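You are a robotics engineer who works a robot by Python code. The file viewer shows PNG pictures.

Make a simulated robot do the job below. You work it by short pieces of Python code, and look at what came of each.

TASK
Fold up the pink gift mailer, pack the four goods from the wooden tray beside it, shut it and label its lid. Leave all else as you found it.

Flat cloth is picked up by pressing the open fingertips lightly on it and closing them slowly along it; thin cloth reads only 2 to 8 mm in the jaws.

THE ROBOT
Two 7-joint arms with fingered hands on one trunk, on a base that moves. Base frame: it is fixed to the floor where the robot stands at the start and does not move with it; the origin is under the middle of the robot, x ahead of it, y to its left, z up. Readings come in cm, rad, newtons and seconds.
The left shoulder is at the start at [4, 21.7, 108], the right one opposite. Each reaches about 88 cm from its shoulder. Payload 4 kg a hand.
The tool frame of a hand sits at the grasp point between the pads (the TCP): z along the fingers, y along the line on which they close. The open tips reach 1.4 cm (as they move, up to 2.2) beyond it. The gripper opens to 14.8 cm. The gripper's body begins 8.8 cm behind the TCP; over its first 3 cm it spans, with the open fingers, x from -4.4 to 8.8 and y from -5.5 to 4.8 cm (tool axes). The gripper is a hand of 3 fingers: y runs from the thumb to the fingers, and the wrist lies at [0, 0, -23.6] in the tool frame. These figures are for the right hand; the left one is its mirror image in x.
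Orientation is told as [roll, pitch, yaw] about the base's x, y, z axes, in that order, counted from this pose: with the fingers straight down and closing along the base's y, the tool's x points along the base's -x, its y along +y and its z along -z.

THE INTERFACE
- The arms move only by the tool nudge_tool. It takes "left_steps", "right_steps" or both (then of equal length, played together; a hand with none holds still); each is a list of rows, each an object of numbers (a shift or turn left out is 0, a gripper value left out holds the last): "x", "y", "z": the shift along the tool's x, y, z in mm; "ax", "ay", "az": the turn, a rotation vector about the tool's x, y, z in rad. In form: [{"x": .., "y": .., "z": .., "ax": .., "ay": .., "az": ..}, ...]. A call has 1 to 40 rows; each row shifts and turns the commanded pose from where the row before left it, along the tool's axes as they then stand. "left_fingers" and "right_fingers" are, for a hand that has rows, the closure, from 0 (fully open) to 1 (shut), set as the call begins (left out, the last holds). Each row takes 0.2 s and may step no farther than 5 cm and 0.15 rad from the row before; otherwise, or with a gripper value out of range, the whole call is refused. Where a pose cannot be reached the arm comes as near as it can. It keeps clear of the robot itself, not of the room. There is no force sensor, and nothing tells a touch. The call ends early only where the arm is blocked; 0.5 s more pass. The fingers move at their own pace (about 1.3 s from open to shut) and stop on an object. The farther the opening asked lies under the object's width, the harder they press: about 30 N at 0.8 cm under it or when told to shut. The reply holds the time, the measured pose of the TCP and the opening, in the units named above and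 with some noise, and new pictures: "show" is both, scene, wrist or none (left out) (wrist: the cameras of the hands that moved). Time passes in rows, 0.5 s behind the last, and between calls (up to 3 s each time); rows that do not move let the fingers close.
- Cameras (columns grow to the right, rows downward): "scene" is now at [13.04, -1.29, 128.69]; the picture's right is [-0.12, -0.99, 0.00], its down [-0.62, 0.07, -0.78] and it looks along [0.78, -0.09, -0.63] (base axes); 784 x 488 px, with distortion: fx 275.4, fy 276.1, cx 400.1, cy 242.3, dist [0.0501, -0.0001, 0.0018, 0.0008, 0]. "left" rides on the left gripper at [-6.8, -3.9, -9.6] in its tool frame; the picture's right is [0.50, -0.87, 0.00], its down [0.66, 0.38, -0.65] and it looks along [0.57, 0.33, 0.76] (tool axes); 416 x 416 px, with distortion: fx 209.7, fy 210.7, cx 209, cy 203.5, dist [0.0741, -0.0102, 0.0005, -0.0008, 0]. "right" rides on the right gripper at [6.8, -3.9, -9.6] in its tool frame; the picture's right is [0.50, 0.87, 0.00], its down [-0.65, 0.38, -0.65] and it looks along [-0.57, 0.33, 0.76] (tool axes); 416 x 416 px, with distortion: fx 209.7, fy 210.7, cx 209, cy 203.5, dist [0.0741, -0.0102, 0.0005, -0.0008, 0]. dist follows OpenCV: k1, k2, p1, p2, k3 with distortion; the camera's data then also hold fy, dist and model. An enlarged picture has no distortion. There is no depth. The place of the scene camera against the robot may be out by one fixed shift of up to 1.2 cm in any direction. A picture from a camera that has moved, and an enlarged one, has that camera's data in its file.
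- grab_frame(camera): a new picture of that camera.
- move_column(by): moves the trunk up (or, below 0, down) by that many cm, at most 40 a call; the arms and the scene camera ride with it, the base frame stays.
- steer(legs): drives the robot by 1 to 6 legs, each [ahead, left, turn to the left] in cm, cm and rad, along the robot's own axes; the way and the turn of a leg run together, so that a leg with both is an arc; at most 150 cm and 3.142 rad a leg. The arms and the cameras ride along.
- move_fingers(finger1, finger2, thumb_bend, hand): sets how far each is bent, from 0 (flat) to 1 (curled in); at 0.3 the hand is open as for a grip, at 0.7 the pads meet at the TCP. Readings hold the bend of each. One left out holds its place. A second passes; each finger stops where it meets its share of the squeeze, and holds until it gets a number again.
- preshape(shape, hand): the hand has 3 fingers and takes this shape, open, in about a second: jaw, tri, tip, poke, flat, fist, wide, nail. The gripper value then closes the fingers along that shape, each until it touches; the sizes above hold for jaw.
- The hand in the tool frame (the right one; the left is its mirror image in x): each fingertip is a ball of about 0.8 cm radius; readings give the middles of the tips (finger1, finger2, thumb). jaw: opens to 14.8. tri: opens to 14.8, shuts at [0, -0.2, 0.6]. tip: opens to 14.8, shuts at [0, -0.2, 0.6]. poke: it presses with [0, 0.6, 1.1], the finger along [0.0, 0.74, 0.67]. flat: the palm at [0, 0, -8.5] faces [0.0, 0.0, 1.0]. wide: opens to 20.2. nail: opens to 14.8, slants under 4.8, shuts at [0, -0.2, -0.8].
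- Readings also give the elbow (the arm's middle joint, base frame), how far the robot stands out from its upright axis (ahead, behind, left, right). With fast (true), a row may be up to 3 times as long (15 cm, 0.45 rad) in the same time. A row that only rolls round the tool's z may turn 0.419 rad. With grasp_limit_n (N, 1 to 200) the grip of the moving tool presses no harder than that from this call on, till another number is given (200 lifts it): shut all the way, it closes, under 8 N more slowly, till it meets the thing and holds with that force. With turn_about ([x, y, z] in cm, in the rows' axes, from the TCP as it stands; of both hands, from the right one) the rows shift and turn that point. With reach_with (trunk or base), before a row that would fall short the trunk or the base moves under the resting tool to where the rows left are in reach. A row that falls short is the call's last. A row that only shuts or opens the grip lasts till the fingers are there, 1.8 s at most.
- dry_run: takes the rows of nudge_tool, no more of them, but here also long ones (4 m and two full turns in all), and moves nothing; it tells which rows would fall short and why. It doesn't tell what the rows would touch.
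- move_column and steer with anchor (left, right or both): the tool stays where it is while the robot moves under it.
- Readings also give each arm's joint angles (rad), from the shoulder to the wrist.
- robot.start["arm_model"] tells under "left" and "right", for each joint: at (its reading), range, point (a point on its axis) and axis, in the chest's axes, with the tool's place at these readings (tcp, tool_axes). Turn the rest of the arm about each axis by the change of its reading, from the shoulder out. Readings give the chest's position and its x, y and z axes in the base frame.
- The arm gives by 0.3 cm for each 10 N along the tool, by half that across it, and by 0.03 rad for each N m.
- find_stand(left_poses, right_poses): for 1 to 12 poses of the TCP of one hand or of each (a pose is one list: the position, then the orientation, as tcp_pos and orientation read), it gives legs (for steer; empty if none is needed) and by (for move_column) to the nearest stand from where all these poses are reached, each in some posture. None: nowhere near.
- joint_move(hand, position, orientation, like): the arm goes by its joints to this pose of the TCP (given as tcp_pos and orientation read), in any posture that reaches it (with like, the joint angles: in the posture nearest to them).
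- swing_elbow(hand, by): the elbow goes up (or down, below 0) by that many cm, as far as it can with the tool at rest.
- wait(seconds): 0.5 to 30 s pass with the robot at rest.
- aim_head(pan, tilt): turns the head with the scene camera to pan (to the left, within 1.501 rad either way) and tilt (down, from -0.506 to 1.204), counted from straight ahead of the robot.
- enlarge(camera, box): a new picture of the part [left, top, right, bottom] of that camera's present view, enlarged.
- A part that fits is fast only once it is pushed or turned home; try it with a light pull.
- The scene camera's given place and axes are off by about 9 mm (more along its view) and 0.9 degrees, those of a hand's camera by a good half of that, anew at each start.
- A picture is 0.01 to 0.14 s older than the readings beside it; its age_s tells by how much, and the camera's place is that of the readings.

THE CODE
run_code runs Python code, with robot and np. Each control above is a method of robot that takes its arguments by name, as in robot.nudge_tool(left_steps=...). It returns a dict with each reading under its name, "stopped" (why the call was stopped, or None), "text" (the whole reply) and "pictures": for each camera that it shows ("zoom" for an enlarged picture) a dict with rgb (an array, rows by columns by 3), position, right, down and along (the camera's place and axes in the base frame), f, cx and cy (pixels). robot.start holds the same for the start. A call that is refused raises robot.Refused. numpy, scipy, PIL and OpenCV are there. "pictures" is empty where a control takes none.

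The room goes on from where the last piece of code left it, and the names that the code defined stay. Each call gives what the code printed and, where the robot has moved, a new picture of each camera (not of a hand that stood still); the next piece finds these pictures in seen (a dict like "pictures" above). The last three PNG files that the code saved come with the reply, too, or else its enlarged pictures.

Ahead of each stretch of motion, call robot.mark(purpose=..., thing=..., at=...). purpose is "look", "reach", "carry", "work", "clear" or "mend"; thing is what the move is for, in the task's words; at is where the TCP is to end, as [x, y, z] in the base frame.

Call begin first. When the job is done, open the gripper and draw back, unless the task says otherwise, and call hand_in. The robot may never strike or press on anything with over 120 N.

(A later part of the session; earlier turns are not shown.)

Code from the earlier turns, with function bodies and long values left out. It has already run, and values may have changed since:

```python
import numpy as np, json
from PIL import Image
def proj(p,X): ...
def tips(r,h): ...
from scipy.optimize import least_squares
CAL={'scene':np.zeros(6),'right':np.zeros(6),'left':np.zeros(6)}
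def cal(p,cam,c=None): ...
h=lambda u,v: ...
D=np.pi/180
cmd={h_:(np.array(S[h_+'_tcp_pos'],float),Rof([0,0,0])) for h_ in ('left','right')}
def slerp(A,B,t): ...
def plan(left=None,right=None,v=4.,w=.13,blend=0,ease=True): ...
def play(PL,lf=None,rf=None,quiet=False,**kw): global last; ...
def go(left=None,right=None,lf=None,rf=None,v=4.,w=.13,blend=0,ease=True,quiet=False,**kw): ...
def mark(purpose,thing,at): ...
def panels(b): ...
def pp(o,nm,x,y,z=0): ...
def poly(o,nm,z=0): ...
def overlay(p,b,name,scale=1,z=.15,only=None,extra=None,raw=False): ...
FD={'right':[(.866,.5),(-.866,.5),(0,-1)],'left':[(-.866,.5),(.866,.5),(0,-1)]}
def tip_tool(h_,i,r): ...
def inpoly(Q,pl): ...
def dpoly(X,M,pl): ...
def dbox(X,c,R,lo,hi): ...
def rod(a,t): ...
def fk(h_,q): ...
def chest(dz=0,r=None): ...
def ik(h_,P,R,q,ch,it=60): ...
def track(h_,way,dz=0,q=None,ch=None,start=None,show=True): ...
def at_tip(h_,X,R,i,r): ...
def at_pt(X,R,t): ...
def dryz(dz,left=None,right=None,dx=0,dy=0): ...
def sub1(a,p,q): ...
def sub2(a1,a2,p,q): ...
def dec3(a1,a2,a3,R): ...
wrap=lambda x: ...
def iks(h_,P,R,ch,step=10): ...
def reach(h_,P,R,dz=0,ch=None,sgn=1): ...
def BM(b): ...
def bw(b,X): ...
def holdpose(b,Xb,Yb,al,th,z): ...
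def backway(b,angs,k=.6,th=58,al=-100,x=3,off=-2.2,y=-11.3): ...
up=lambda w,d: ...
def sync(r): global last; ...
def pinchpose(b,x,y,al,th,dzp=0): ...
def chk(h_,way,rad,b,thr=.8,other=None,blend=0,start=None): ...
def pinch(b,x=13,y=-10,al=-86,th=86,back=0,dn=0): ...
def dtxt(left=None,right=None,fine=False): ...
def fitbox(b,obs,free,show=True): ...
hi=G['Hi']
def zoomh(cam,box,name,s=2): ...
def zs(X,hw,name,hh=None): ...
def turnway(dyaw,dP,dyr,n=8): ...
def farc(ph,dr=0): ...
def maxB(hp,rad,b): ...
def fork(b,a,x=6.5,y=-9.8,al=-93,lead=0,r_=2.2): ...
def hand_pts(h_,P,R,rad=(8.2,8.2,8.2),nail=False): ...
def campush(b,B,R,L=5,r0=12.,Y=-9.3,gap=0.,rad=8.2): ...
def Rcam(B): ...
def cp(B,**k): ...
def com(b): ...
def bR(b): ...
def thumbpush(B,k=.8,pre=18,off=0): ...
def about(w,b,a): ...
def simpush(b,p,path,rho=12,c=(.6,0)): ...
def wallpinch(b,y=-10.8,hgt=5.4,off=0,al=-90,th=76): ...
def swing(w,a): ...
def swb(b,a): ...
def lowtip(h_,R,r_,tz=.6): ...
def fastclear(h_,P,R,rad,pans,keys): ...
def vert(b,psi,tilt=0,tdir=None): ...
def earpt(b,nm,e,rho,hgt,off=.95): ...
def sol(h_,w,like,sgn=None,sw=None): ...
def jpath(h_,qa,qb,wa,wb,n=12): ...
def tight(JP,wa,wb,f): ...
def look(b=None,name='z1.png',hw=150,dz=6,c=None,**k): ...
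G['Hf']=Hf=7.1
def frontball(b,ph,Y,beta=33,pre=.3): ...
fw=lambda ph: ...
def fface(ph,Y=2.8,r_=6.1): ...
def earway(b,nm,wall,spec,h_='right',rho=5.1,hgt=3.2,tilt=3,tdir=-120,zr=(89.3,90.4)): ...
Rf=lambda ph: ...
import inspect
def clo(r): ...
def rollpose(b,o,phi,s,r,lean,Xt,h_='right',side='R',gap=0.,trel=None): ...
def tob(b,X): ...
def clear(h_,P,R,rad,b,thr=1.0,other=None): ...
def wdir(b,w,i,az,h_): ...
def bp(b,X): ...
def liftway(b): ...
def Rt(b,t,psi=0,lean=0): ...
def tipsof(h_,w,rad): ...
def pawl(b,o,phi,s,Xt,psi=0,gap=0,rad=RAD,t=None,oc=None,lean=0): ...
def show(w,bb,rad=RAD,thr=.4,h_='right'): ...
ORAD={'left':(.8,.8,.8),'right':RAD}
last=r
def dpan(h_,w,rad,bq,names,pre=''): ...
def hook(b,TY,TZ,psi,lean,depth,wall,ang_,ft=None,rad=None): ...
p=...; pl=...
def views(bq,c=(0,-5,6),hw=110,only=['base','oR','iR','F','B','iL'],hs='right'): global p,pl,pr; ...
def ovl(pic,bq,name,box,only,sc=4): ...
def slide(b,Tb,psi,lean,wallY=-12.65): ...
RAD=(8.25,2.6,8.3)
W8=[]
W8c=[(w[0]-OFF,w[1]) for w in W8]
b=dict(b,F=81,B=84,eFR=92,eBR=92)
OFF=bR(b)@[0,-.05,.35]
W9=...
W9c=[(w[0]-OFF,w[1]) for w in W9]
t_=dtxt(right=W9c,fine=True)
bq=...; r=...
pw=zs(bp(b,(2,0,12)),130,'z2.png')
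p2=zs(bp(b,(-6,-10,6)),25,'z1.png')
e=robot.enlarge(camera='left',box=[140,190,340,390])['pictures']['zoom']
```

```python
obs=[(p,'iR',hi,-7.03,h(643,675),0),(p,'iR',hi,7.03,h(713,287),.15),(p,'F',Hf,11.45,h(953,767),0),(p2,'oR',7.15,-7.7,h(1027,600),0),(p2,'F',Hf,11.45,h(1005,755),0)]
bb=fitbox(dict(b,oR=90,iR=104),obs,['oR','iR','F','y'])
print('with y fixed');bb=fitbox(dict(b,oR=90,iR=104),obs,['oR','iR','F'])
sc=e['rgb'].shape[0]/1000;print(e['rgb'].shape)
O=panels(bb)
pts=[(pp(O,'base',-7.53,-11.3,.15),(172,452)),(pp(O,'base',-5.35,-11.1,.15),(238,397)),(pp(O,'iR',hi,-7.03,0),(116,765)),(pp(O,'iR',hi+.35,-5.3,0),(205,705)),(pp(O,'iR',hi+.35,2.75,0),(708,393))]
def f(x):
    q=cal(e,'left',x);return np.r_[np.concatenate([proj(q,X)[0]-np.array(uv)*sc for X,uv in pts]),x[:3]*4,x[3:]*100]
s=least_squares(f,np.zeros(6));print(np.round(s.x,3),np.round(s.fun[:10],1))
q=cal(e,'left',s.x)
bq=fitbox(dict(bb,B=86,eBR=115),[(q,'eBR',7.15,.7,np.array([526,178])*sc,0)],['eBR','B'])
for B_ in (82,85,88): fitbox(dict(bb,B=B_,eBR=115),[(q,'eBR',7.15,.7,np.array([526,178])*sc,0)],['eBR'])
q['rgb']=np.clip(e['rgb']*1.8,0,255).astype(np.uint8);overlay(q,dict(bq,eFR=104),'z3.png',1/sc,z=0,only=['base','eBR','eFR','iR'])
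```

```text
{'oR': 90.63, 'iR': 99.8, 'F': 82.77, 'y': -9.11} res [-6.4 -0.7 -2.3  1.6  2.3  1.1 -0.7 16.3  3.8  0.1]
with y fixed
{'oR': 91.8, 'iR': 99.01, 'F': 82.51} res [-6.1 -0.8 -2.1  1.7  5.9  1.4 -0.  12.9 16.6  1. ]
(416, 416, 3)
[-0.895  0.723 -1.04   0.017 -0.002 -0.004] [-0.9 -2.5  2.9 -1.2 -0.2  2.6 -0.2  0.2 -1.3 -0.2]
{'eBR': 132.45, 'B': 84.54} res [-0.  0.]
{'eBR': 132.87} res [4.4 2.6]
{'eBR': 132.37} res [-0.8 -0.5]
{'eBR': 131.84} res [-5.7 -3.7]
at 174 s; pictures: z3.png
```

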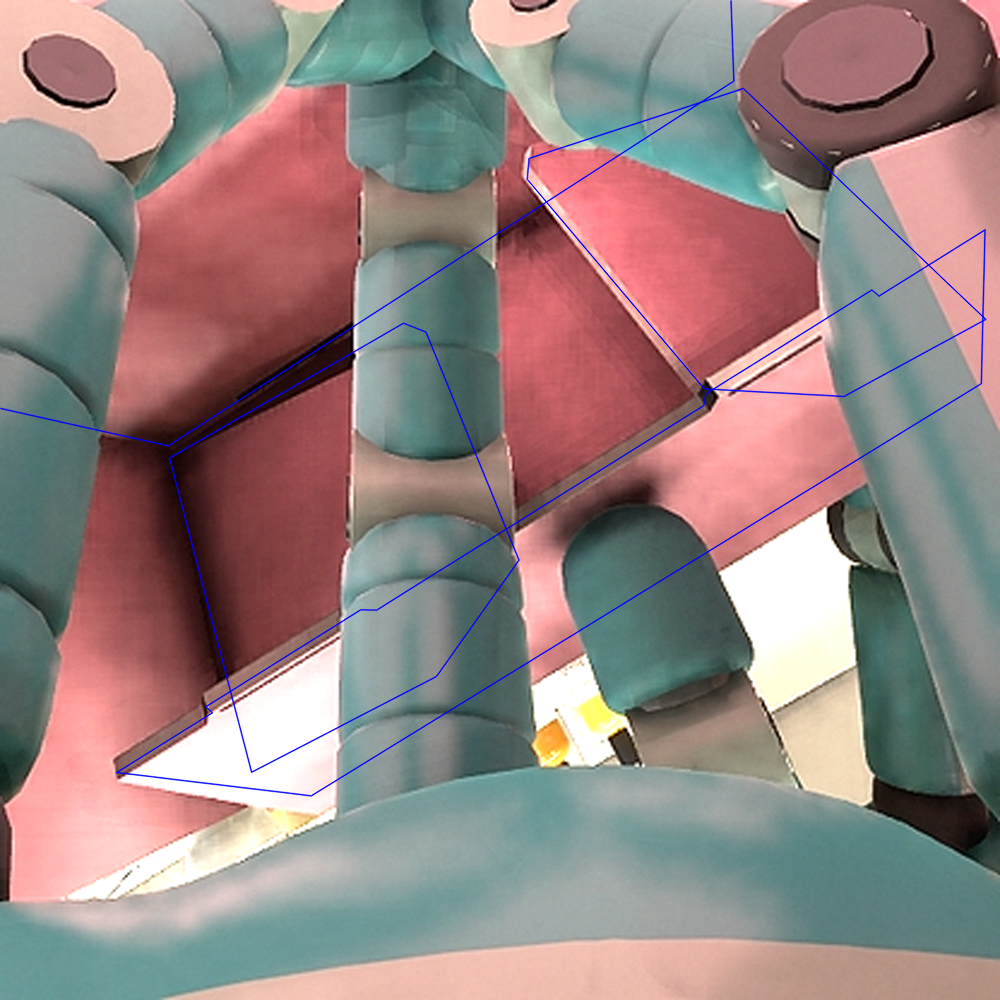

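```python
CL=s.x.copy()
def leftear(uv,B_=85,pic=None): return fitbox(dict(bb,B=B_,eBR=115),[(cal(pic or pl,'left',CL),'eBR',7.15,.7,np.array(uv),0)],['eBR','B'])
leftear((246,222));leftear((239,245));leftear((268,241))
RAD=(8.25,2.6,8.3)
OFF=bR(b)@[0,0,.35]
WB=[slide(b,(2.2,-6.6,8.0),0,-3,-13.1)[0],slide(b,(2.6,-6.9,8.6),11.5,-3,-13.05)[0],hook(b,-6.9,8.6,11.5,-1,-10.25,'B',87)[0]]
for w,phi in zip(WB,(100,95,95)): print(reach('right',*w)[:42]);show(w,dict(b,oR=84,iR=phi,B=80 if w is not WB[2] else 87),RAD)
print([tob(b,x).tolist() for x in tips(last,'right')])
print({k:v for k,v in chk('right',WB[1:2],RAD,dict(b,B=78,oR=85,iR=97),.4,start=WB[0]).items()})
```

```text
{'eBR': 134.17, 'B': 85.0} res [-0.  0.]
{'eBR': 105.01, 'B': 83.05} res [ 0. -0.]
{'eBR': 129.1, 'B': 59.48} res [-0.  0.]
d=51 sw [50, 130] best 90 mg 0.97 q [1.6, 
[[-5.0, -13.1, 6.6], [2.2, -6.6, 8.0], [9.3, -13.1, 5.9]] {'oR': ('f0t', -0.11), 'sR': ('f0t', -0.02), 'iR': ('f1t', -0.24), 'lid': ('palm', -0.37), 'tuck': ('wrist', -0.08), 'dR': ('f2p', -1.01)}
d=53 sw [20, 140] best 70 mg 1.07 q [1.15,
[[-3.7, -13.0, 4.2], [2.6, -6.9, 8.6], [10.4, -10.2, 3.5]] {'oR': ('f0t', 0.1), 'iR': ('f1t', -0.11), 'dR': ('palm', -2.02)}
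d=50 sw [20, 140] best 70 mg 0.96 q [1.12,
[[-5.2, -13.1, 4.1], [1.0, -6.9, 8.6], [8.9, -10.2, 3.8]] {'B': ('f2m', -0.01), 'eBR': ('f2m', -0.01), 'oR': ('f2m', -0.12), 'sR': ('f2m', 0.27), 'iR': ('f1t', -0.11), 'dR': ('palm', -2.2)}
[[-7.41, -12.48, 2.84], [0.75, -5.73, 7.05], [6.87, -12.56, 3.52]]
{'oR': ('f0t', 0.07, 0, [61.4, -18.7, 94.1]), 'sR': ('f0d', 0.17, 0, [61.4, -18.7, 94.1]), 'iR': ('f1t', -0.37, 0, [61.4, -18.7, 94.1]), 'dR': ('palm', -1.68, 9, [62.1, -18.9, 93.5]), 'B': ('f2t', 0.28, 3, [61.6, -18.8, 93.9]), 'eBR': ('f2t', 0.28, 3, [61.6, -18.8, 93.9])}
at 174 s; pictures: none, as the robot has not moved
```

```python
WB=[slide(b,(.7,-6.2,7.4),0,-1,-12.9)[0],slide(b,(2.7,-6.5,7.5),0,-3,-13.1)[0],slide(b,(2.3,-6.6,7.7),11.5,-3,-13.05)[0],hook(b,-6.95,8.55,11.8,-1,-10.25,'B',87)[0]]
for w,phi in zip(WB,(103,104,102,95)): show(w,dict(b,oR=86,iR=phi,B=84),RAD)
WBc=[(w[0]-OFF,w[1]) for w in WB]
t_=dtxt(right=WBc,fine=True);print(t_)
if t_.startswith('every'):
    mark('mend','pink gift mailer: back-right ear',WB[-1][0])
    r=go(right=WBc,v=.8,w=.08,blend=.4);print(r['right_fingertips'],[tob(b,x).tolist() for x in tips(last,'right')])
    bq=dict(b,oR=85,iR=95,B=85);views(bq,(0,-7,6),90)
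```

```text
[[-6.4, -12.9, 7.0], [0.7, -6.2, 7.4], [7.9, -12.9, 6.7]] {'oR': ('f0t', -0.09), 'sR': ('f0t', -0.08), 'iR': ('f1t', -0.36), 'lid': ('palm', -0.53), 'tuck': ('wrist', -2.88), 'dR': ('f2m', -0.79)}
[[-4.5, -13.1, 6.6], [2.7, -6.5, 7.5], [9.8, -13.1, 5.8]] {'oR': ('f0t', 0.14), 'sR': ('f0d', 0.19), 'iR': ('f1t', -0.22), 'lid': ('palm', -2.48), 'tuck': ('palm', -1.84), 'dR': ('palm', -2.66)}
[[-3.9, -13.0, 3.7], [2.3, -6.6, 7.7], [10.1, -10.2, 2.9]] {'oR': ('f0t', 0.29), 'iR': ('f1t', -0.21), 'dR': ('palm', -2.9)}
[[-5.2, -13.2, 4.0], [0.9, -7.0, 8.6], [8.9, -10.2, 3.7]] {'B': ('f2m', -0.26), 'eBR': ('f2m', -0.26), 'oR': ('f2m', 0.0), 'sR': ('f2m', 0.38), 'iR': ('f1t', 0.0), 'dR': ('palm', -1.4)}
every row is in reach
right tcp [ 60.61 -18.49  93.07] err [ 0.066 -0.12  -0.056] rot [ 0.001 -0.003 -0.001] gap 13.48 bend [0.29, 0.58, 0.3]
   tips [[53.12, -19.96, 89.82], [61.4, -16.02, 94.75], [67.74, -22.61, 89.6]] q [1.637, 0.909, -1.861, 1.578, -1.105, 1.002, 0.737]
[[7.2, 4.08, 0.61], [-2.8, 1.18, 0.57], [0.02, -8.93, 0.33]] [[-5.03, -13.28, 3.52], [1.35, -6.69, 8.45], [9.6, -10.65, 3.3]]
at 178 s; pictures: scene, right, z1.png, z2.png, z3.png
```

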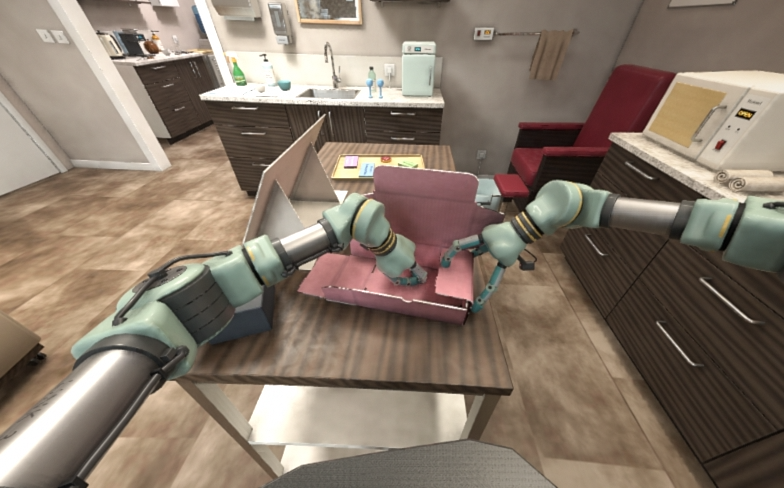

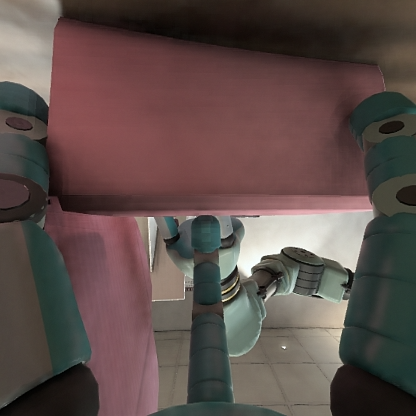

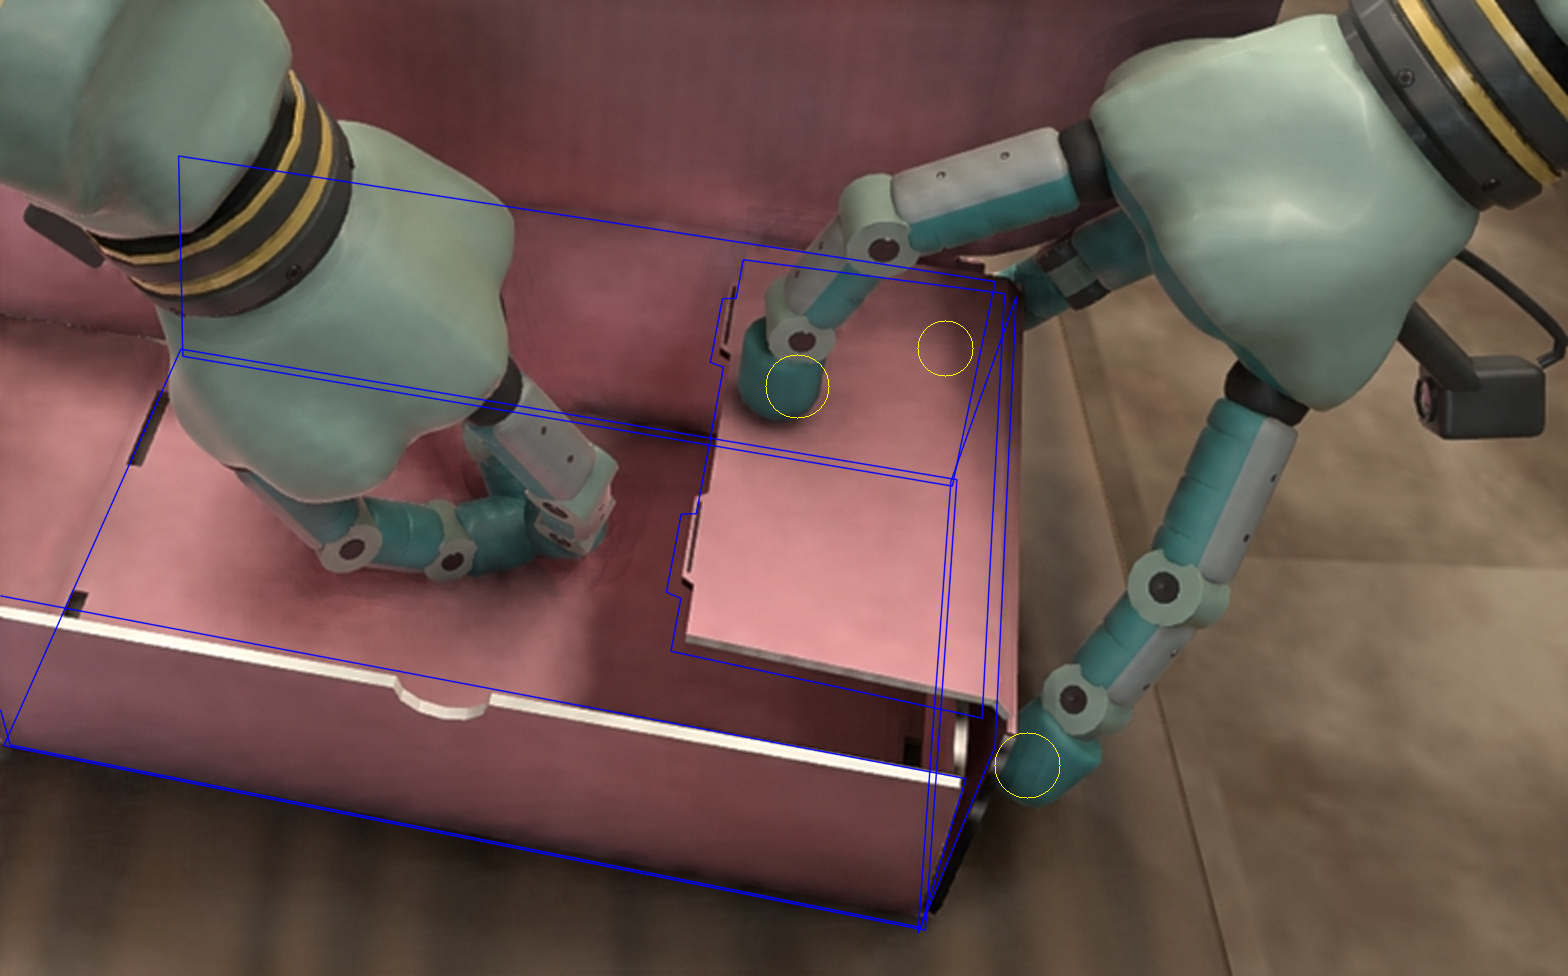

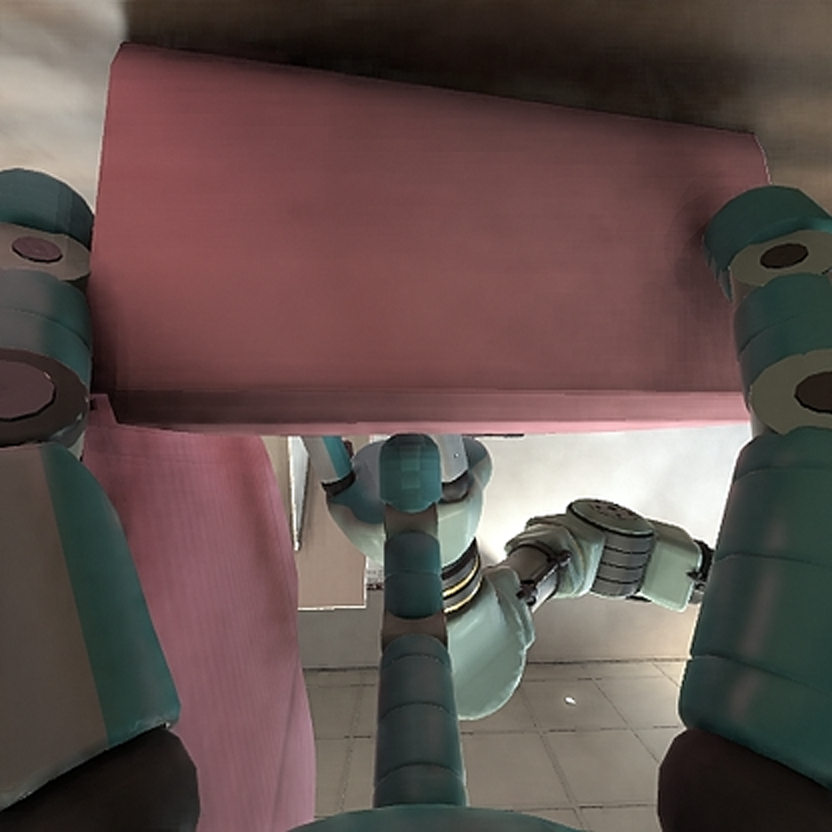

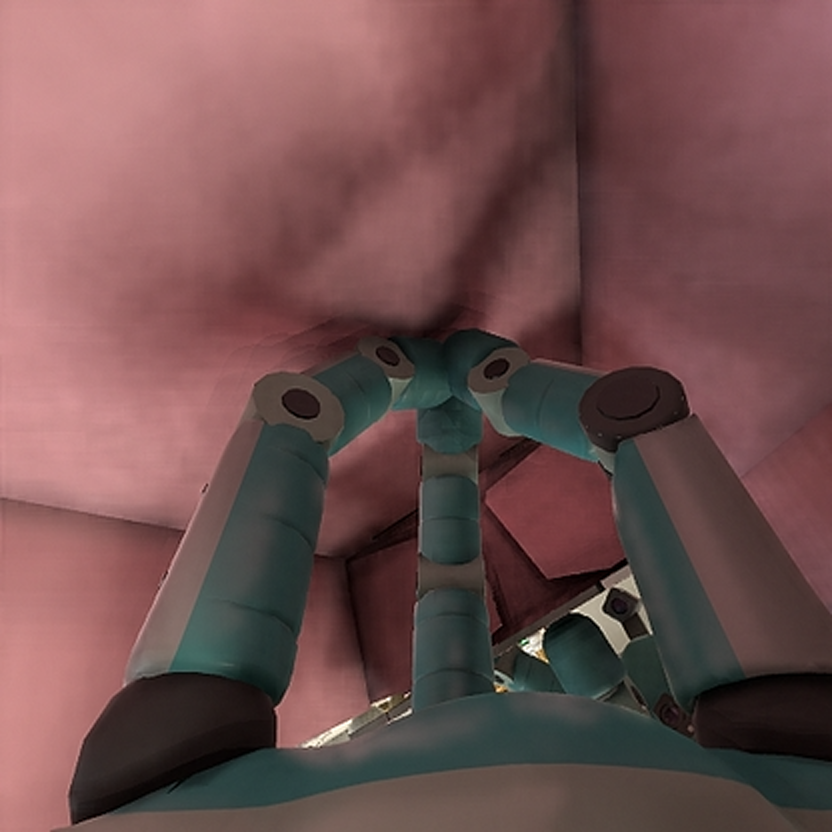

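```python
leftear((243,252))
r=robot.wait(seconds=8);last=r
e=robot.enlarge(camera='left',box=[140,190,340,390])['pictures']['zoom']
Image.fromarray(np.clip(e['rgb']*1.8,0,255).astype(np.uint8)).resize((1000,1000),Image.BICUBIC).save('z3.png')
p=look(dict(b,oR=82,iR=95,B=82,F=80),'z1.png',70,c=bp(b,(0,-8,6)),extra=tips(last,'right'),only=['base','oR','iR','F','B'])
```

```text
{'eBR': 97.63, 'B': 78.73} res [ 0. -0.]
at 186 s; pictures: scene, z3.png, z1.png
```

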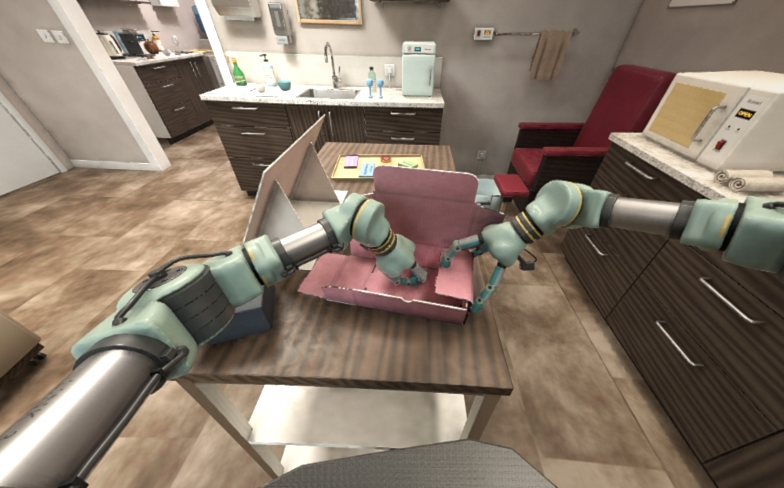

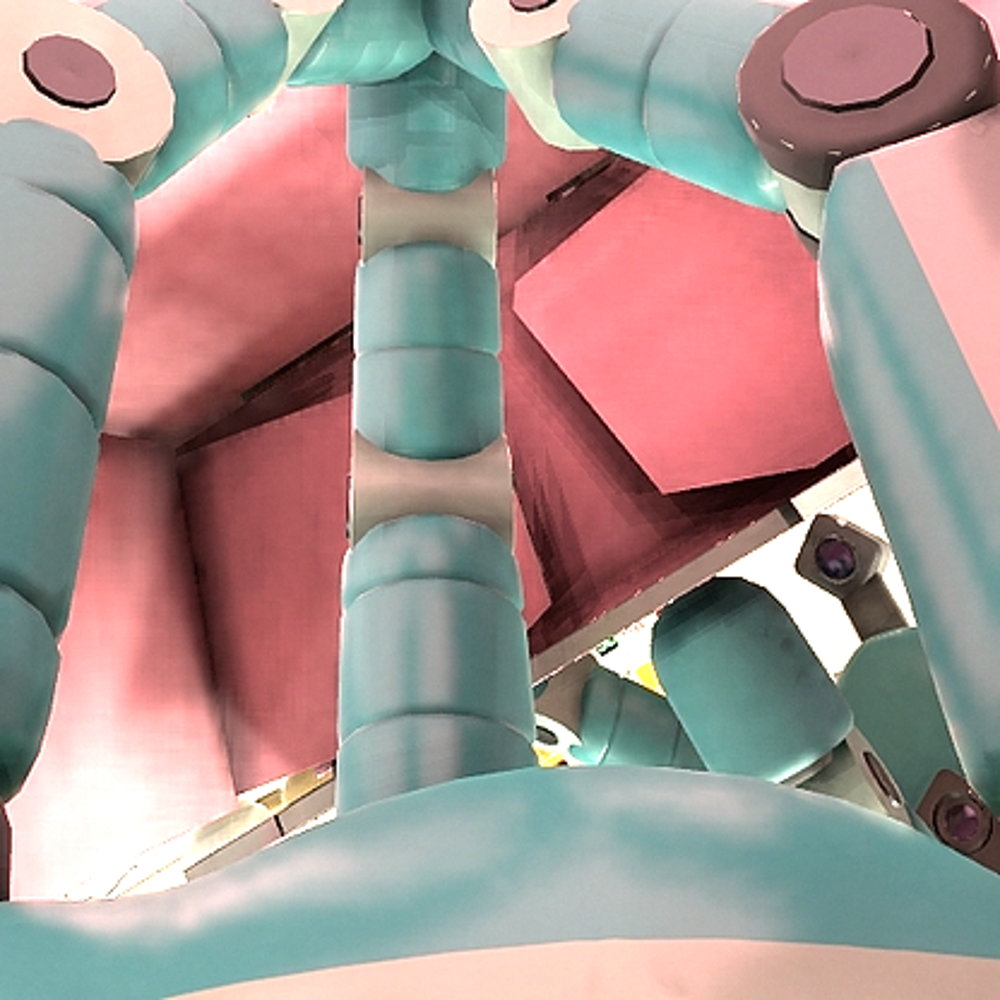

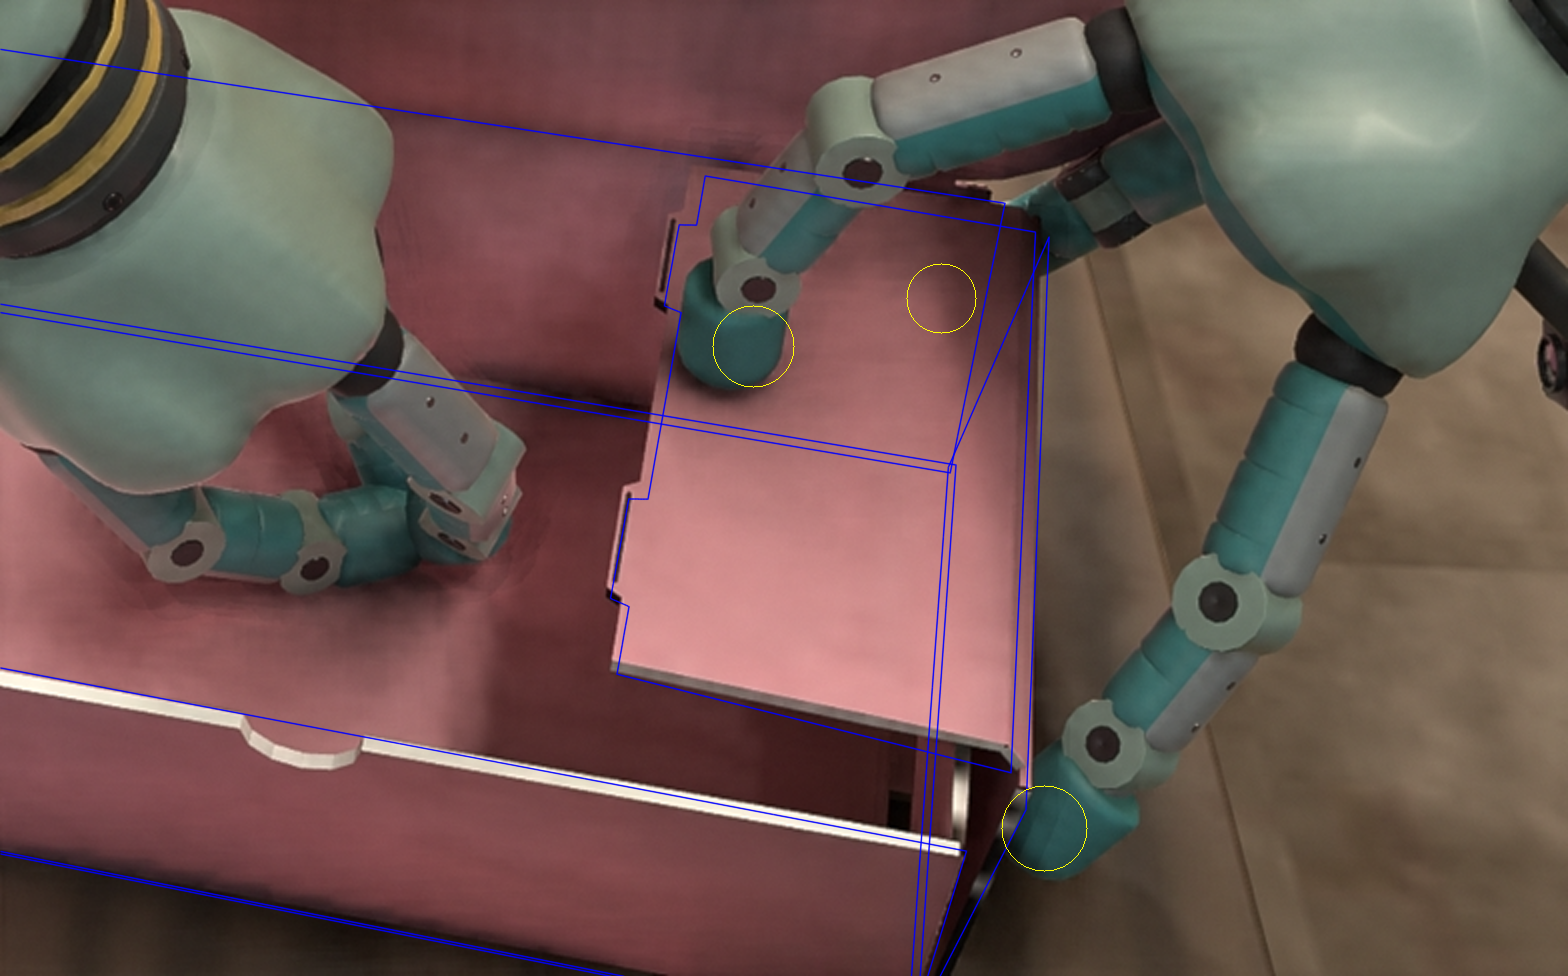

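```python
RAD=(8.25,2.95,8.4)
OFF=bR(b)@[.1,-.1,.1]
WC=[hook(b,-6.05,8.3,11.2,-1,-10.15,'B',88)[0],hook(b,-5.85,7.3,11.2,-1,-10.15,'B',89)[0],hook(b,-5.95,6.3,11.2,-1,-10.15,'B',89)[0]]
for w,phi in zip(WC,(96,106,116)): show(w,dict(b,oR=86.5,iR=phi,B=88),RAD)
WCc=[(w[0]-OFF,w[1]) for w in WC]
t_=dtxt(right=WCc,fine=True);print(t_)
def views2(bq):
    global p,e
    e=robot.enlarge(camera='left',box=[140,190,340,390])['pictures']['zoom']
    Image.fromarray(np.clip(e['rgb']*1.8,0,255).astype(np.uint8)).resize((1000,1000),Image.BICUBIC).save('z3.png')
    p=look(bq,'z1.png',70,c=bp(b,(0,-8,6)),extra=tips(last,'right'),only=['base','oR','iR','F','B'])
if t_.startswith('every'):
    mark('work','pink gift mailer: right inner wall',WC[-1][0])
    r=go(right=WCc,v=.6,w=.08,blend=.3);print(r['right_fingertips'],[tob(b,x).tolist() for x in tips(last,'right')])
    views2(dict(b,oR=86.5,iR=116,B=87,F=81))
```

```text
[[-4.8, -12.9, 4.0], [1.2, -6.0, 8.3], [9.4, -10.2, 3.7]] {'B': ('f2m', -0.01), 'eBR': ('f2m', 0.03), 'oR': ('f2m', -0.01), 'sR': ('f2m', 0.29), 'iR': ('f1t', -0.09), 'lid': ('palm', 0.29), 'dR': ('palm', -2.96)}
[[-4.7, -12.9, 3.3], [1.2, -5.8, 7.3], [9.4, -10.2, 3.0]] {'B': ('f2m', -0.08), 'eBR': ('f2m', -0.04), 'oR': ('f2m', -0.28), 'sR': ('f2m', 0.1), 'iR': ('f1t', -0.06), 'lid': ('palm', 0.02), 'dR': ('palm', -2.73)}
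[[-4.9, -12.9, 2.2], [1.1, -6.0, 6.3], [9.2, -10.2, 1.9]] {'B': ('f2m', -0.09), 'eBR': ('f2m', -0.09), 'oR': ('f2p', -0.34), 'sR': ('f2p', -0.11), 'iR': ('f1t', -0.05), 'dR': ('wrist', -2.41)}
every row is in reach
right tcp [ 61.03 -18.    91.85] err [ 0.146 -0.223  0.648] rot [ 0.    -0.01  -0.013] gap 13.52 bend [0.29, 0.56, 0.3]
   tips [[53.47, -19.69, 88.88], [61.73, -15.03, 93.35], [68.08, -22.78, 88.84]] q [1.695, 0.848, -1.936, 1.592, -1.218, 0.986, 0.885]
[[7.2, 4.08, 0.61], [-2.97, 1.52, 0.64], [0.05, -9.03, 0.25]] [[-4.79, -12.9, 2.58], [1.32, -5.65, 7.05], [9.98, -10.69, 2.54]]
at 188 s; pictures: scene, right, z3.png, z1.png
```

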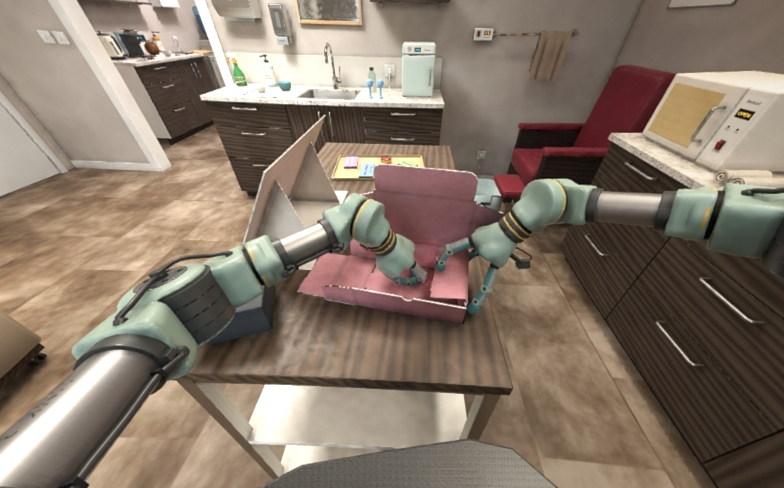

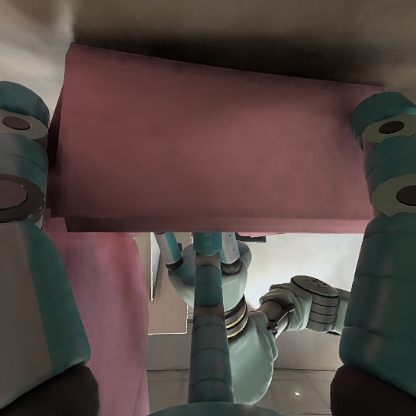

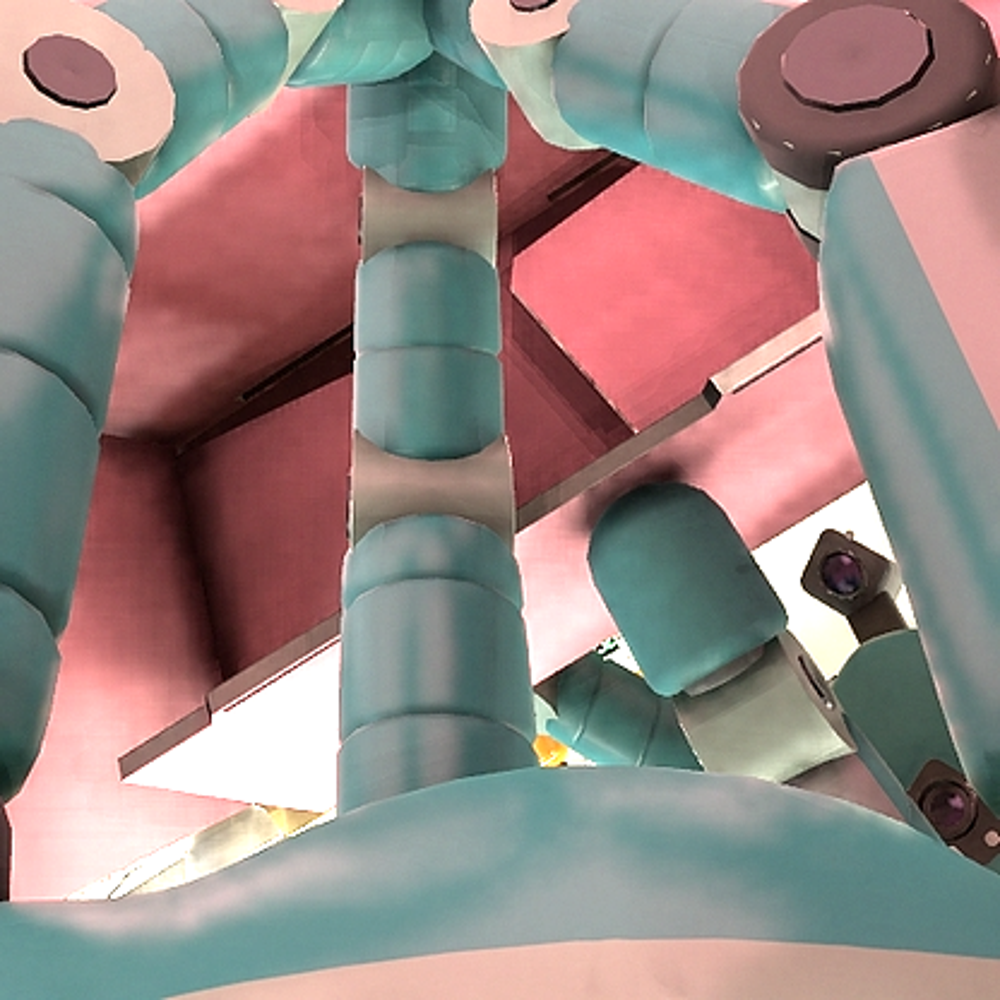

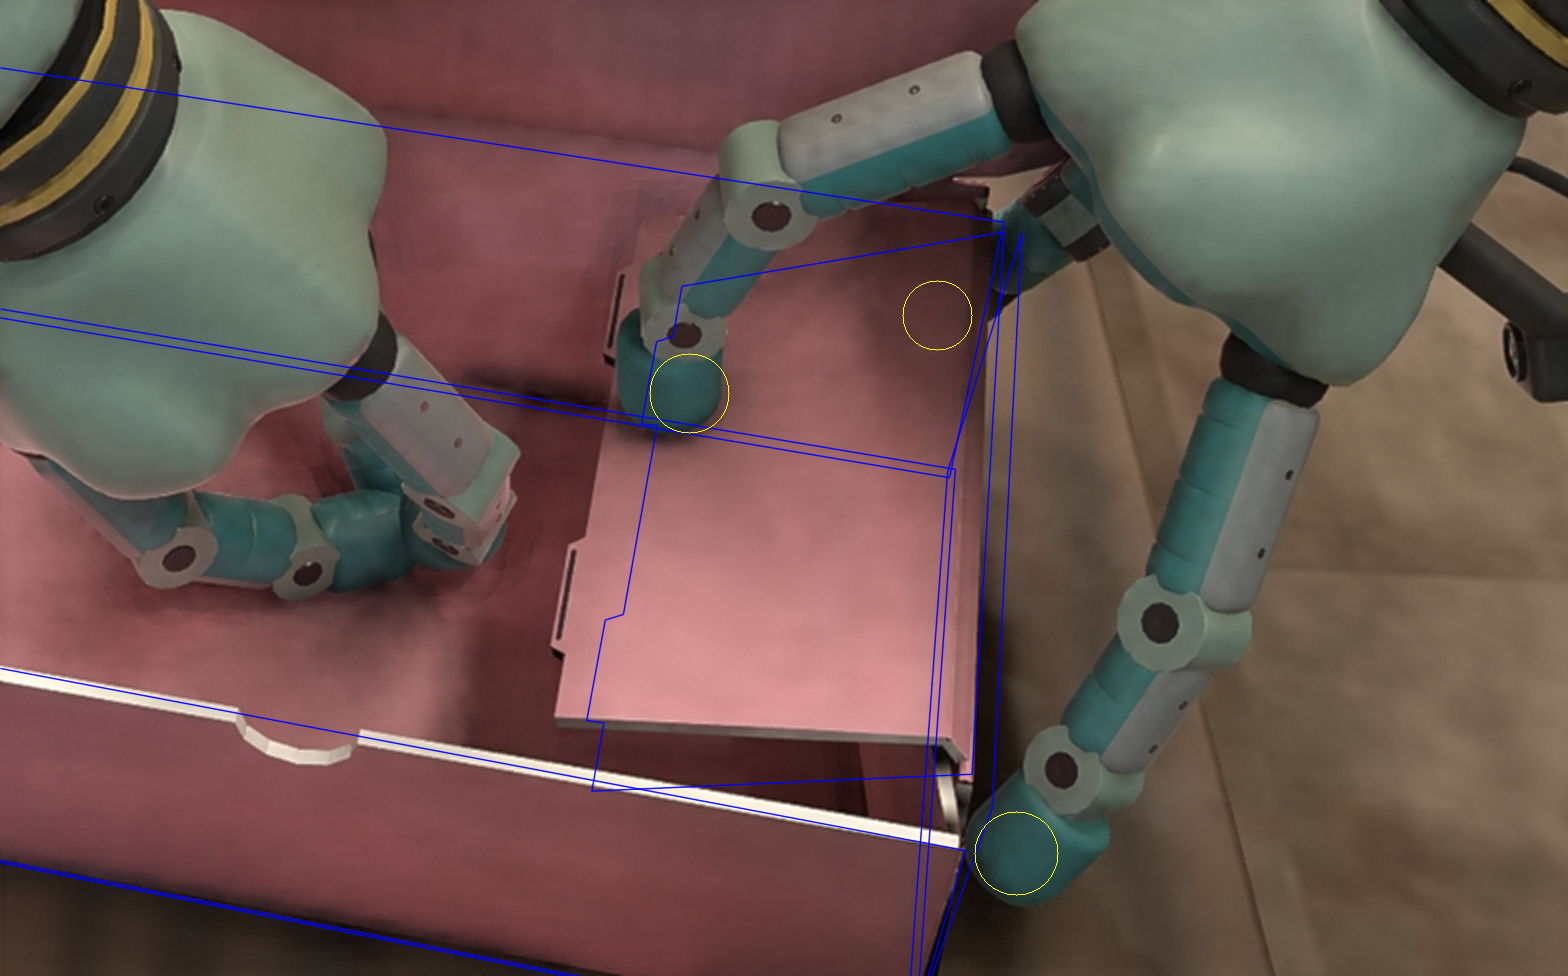

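```python
bq=dict(b,oR=89.5,iR=104,F=82.5,B=81,L=20,eFR=100,eBR=102);b=dict(bq);BOX=dict(b)
print('left now: thumb dir',np.round(bR(b).T@(-cmd['left'][1][:,1]),2),'wrist dir',np.round(bR(b).T@(-cmd['left'][1][:,2]),2))
def RLf(az,t): return wdir(b,(np.sin(t*D)*np.cos(az*D),np.sin(t*D)*np.sin(az*D),np.cos(t*D)),0,(np.cos(az*D),np.sin(az*D),0),'left')
SH=(.8,.8,.8)
def lroll(o,phi,s,Xt,R,extra=0):
    bb_=dict(b,oR=o,iR=phi);O=panels(bb_);n=-O['iR'][0][:3,2];X=pp(O,'iR',s,Xt,-.15)
    tp=np.array([R@tip_tool('left',i,.8) for i in range(3)]);d=(tp@n).min()
    return (X+n*(.8-d-extra)-R@[0,0,.6]+n*(R@[0,0,.6]@n),R),bb_
RAD=(8.25,2.7,8.25)
WRb=at_pt(bp(b,(0,-12.62,3.0)),Rt(b,74,0,0),[0,0,.6]-np.array([FD['right'][1][0],FD['right'][1][1],0])*4.125)
show(WRb,dict(b,oR=89,iR=180,B=86,F=86,L=23),RAD,1.)
ORAD['right']=RAD
for phi,t in ((104,33),(125,35),(145,38),(165,40),(180,42)):
    R=RLf(104,t);w,bb_=lroll(89.5,phi,5.2,-1.8,R)
    oth=(np.array(last['right_tcp_pos']),cmd['right'][1],(8.25,3.3,9)) if phi==104 else (*WRb,RAD)
    print(phi,tob(b,w[0]),reach('left',*w)[:40],clear('left',*w,SH,dict(bb_,B=85,F=85,L=23,eFR=90,eBR=90),.9,oth))
```

```text
left now: thumb dir [0.96 0.16 0.25] wrist dir [-0.29  0.41  0.87]
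[[-7.1, -12.6, 3.0], [0.0, -10.7, 9.6], [7.1, -12.6, 3.0]] {'F': ('f0t', 0.44), 'B': ('f2t', 0.44), 'eFR': ('f0t', 0.33), 'eBR': ('f2t', 0.35), 'oR': ('f0t', 0.07), 'iR': ('f0t', 0.82)}
104 [-1.88 -5.37  8.09] d=55 sw [0, 150] best 90 mg 0.53 q [1.54 {'iR': ('f0t', -0.0), 'lid': ('cam', 0.49), 'tuck': ('wrist', 0.77), 'hand': ('f2m', 0.42)}
125 [-1.88 -5.74  5.9 ] d=55 sw [0, 150] best 90 mg 0.54 q [1.5, {'iR': ('f1t', 0.0)}
145 [-1.89 -6.55  4.31] d=55 sw [30, 150] best 90 mg 0.55 q [1.4 {'iR': ('f1t', 0.0)}
165 [-1.89 -7.82  3.06] d=55 sw [20, 150] best 90 mg 0.53 q [1.4 {'iR': ('f1t', 0.0)}
180 [-1.9  -9.02  2.41] d=55 sw [20, 150] best 90 mg 0.52 q [1.4 {'base': ('f0t', 0.48), 'eFR': ('f1t', 0.63), 'oR': ('f1t', 0.75), 'sR': ('f1p', 0.83), 'iR': ('f1t', -0.0), 'table': ('f0t', 0.83)}
at 188 s; pictures: none, as the robot has not moved
```

```python
Lm=np.array(last['left_tcp_pos']);Lcm=cmd['left']
cmd['left']=(Lcm[0]+[0,0,.65],Lcm[1])   # the anchored drive most likely reset the command
RLa=RLf(112,33);wl,_=lroll(89.5,104,5.15,-2.9,RLa,.35)
WLf=[(bp(b,(1.4,0,4.)),slerp(Lcm[1],RLa,.15)),(bp(b,(-1.2,-.8,9.6)),slerp(Lcm[1],RLa,.7)),(wl[0]+[0,0,1.8],RLa),wl]
oth=(np.array(last['right_tcp_pos'])+bR(b)@[.7,0,0],cmd['right'][1],(8.25,3.3,8.5))
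print(chk('left',WLf,SH,b,.9,oth,blend=1.2,start=(Lm+[0,0,.5],Lcm[1])))
wr=(cmd['right'][0]+bR(b)@[.8,0,.15],cmd['right'][1])
t_=dtxt(left=WLf,right=[wr,wr],fine=True);print(t_)
if t_.startswith('every'):
    PL=plan(left=WLf,v=2.2,w=.1,blend=1.2);n=len(PL['left']);c0=cmd['right']
    PL['right']=[(c0[0]+(wr[0]-c0[0])*min(1,(i+1)/2),c0[1]) for i in range(n)]
    mark('work','pink gift mailer: right inner wall',wl[0])
    r=play(PL);print(r['right_fingertips'],[tob(b,x).tolist() for x in tips(last,'right')],[tob(b,x).tolist() for x in tips(last,'left')])
    p=look(b,'z1.png',110,c=bp(b,(0,-4,6)),only=['base','oR','iR','F','B','iL'])
    pl=zoomh('left',[0,0,416,416],'z3.png')
```

```text
{'iR': ('f0t', -0.35, 14, [57.7, -13.4, 94.1])}
every row is in reach
left tcp [ 57.64 -13.42  94.1 ] err [-0.073 -0.039  0.028] rot [-0.004 -0.009 -0.006] gap 0.0 bend [0.72, 0.71, 0.7]
   tips [[57.51, -13.28, 93.57], [57.16, -14.15, 93.83], [58.08, -13.98, 93.78]] q [1.37, 0.169, -1.321, 1.494, -2.047, 1.424, 0.351]
right tcp [ 61.56 -17.97  91.67] err [-0.073  0.086  0.318] rot [ 0.002 -0.004 -0.002] gap 13.32 bend [0.29, 0.56, 0.31]
   tips [[54.0, -19.73, 88.75], [62.09, -14.85, 93.18], [68.5, -22.48, 88.53]] q [1.684, 0.838, -1.929, 1.56, -1.204, 1.009, 0.846]
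[[7.2, 4.08, 0.61], [-2.97, 1.72, 0.71], [0.07, -8.84, 0.41]] [[-4.28, -12.76, 2.45], [1.59, -5.36, 6.88], [10.26, -10.26, 2.23]] [[-3.25, -5.48, 7.27], [-3.27, -6.42, 7.53], [-2.47, -5.94, 7.48]]
at 190 s; pictures: scene, right, left, z1.png, z3.png
```

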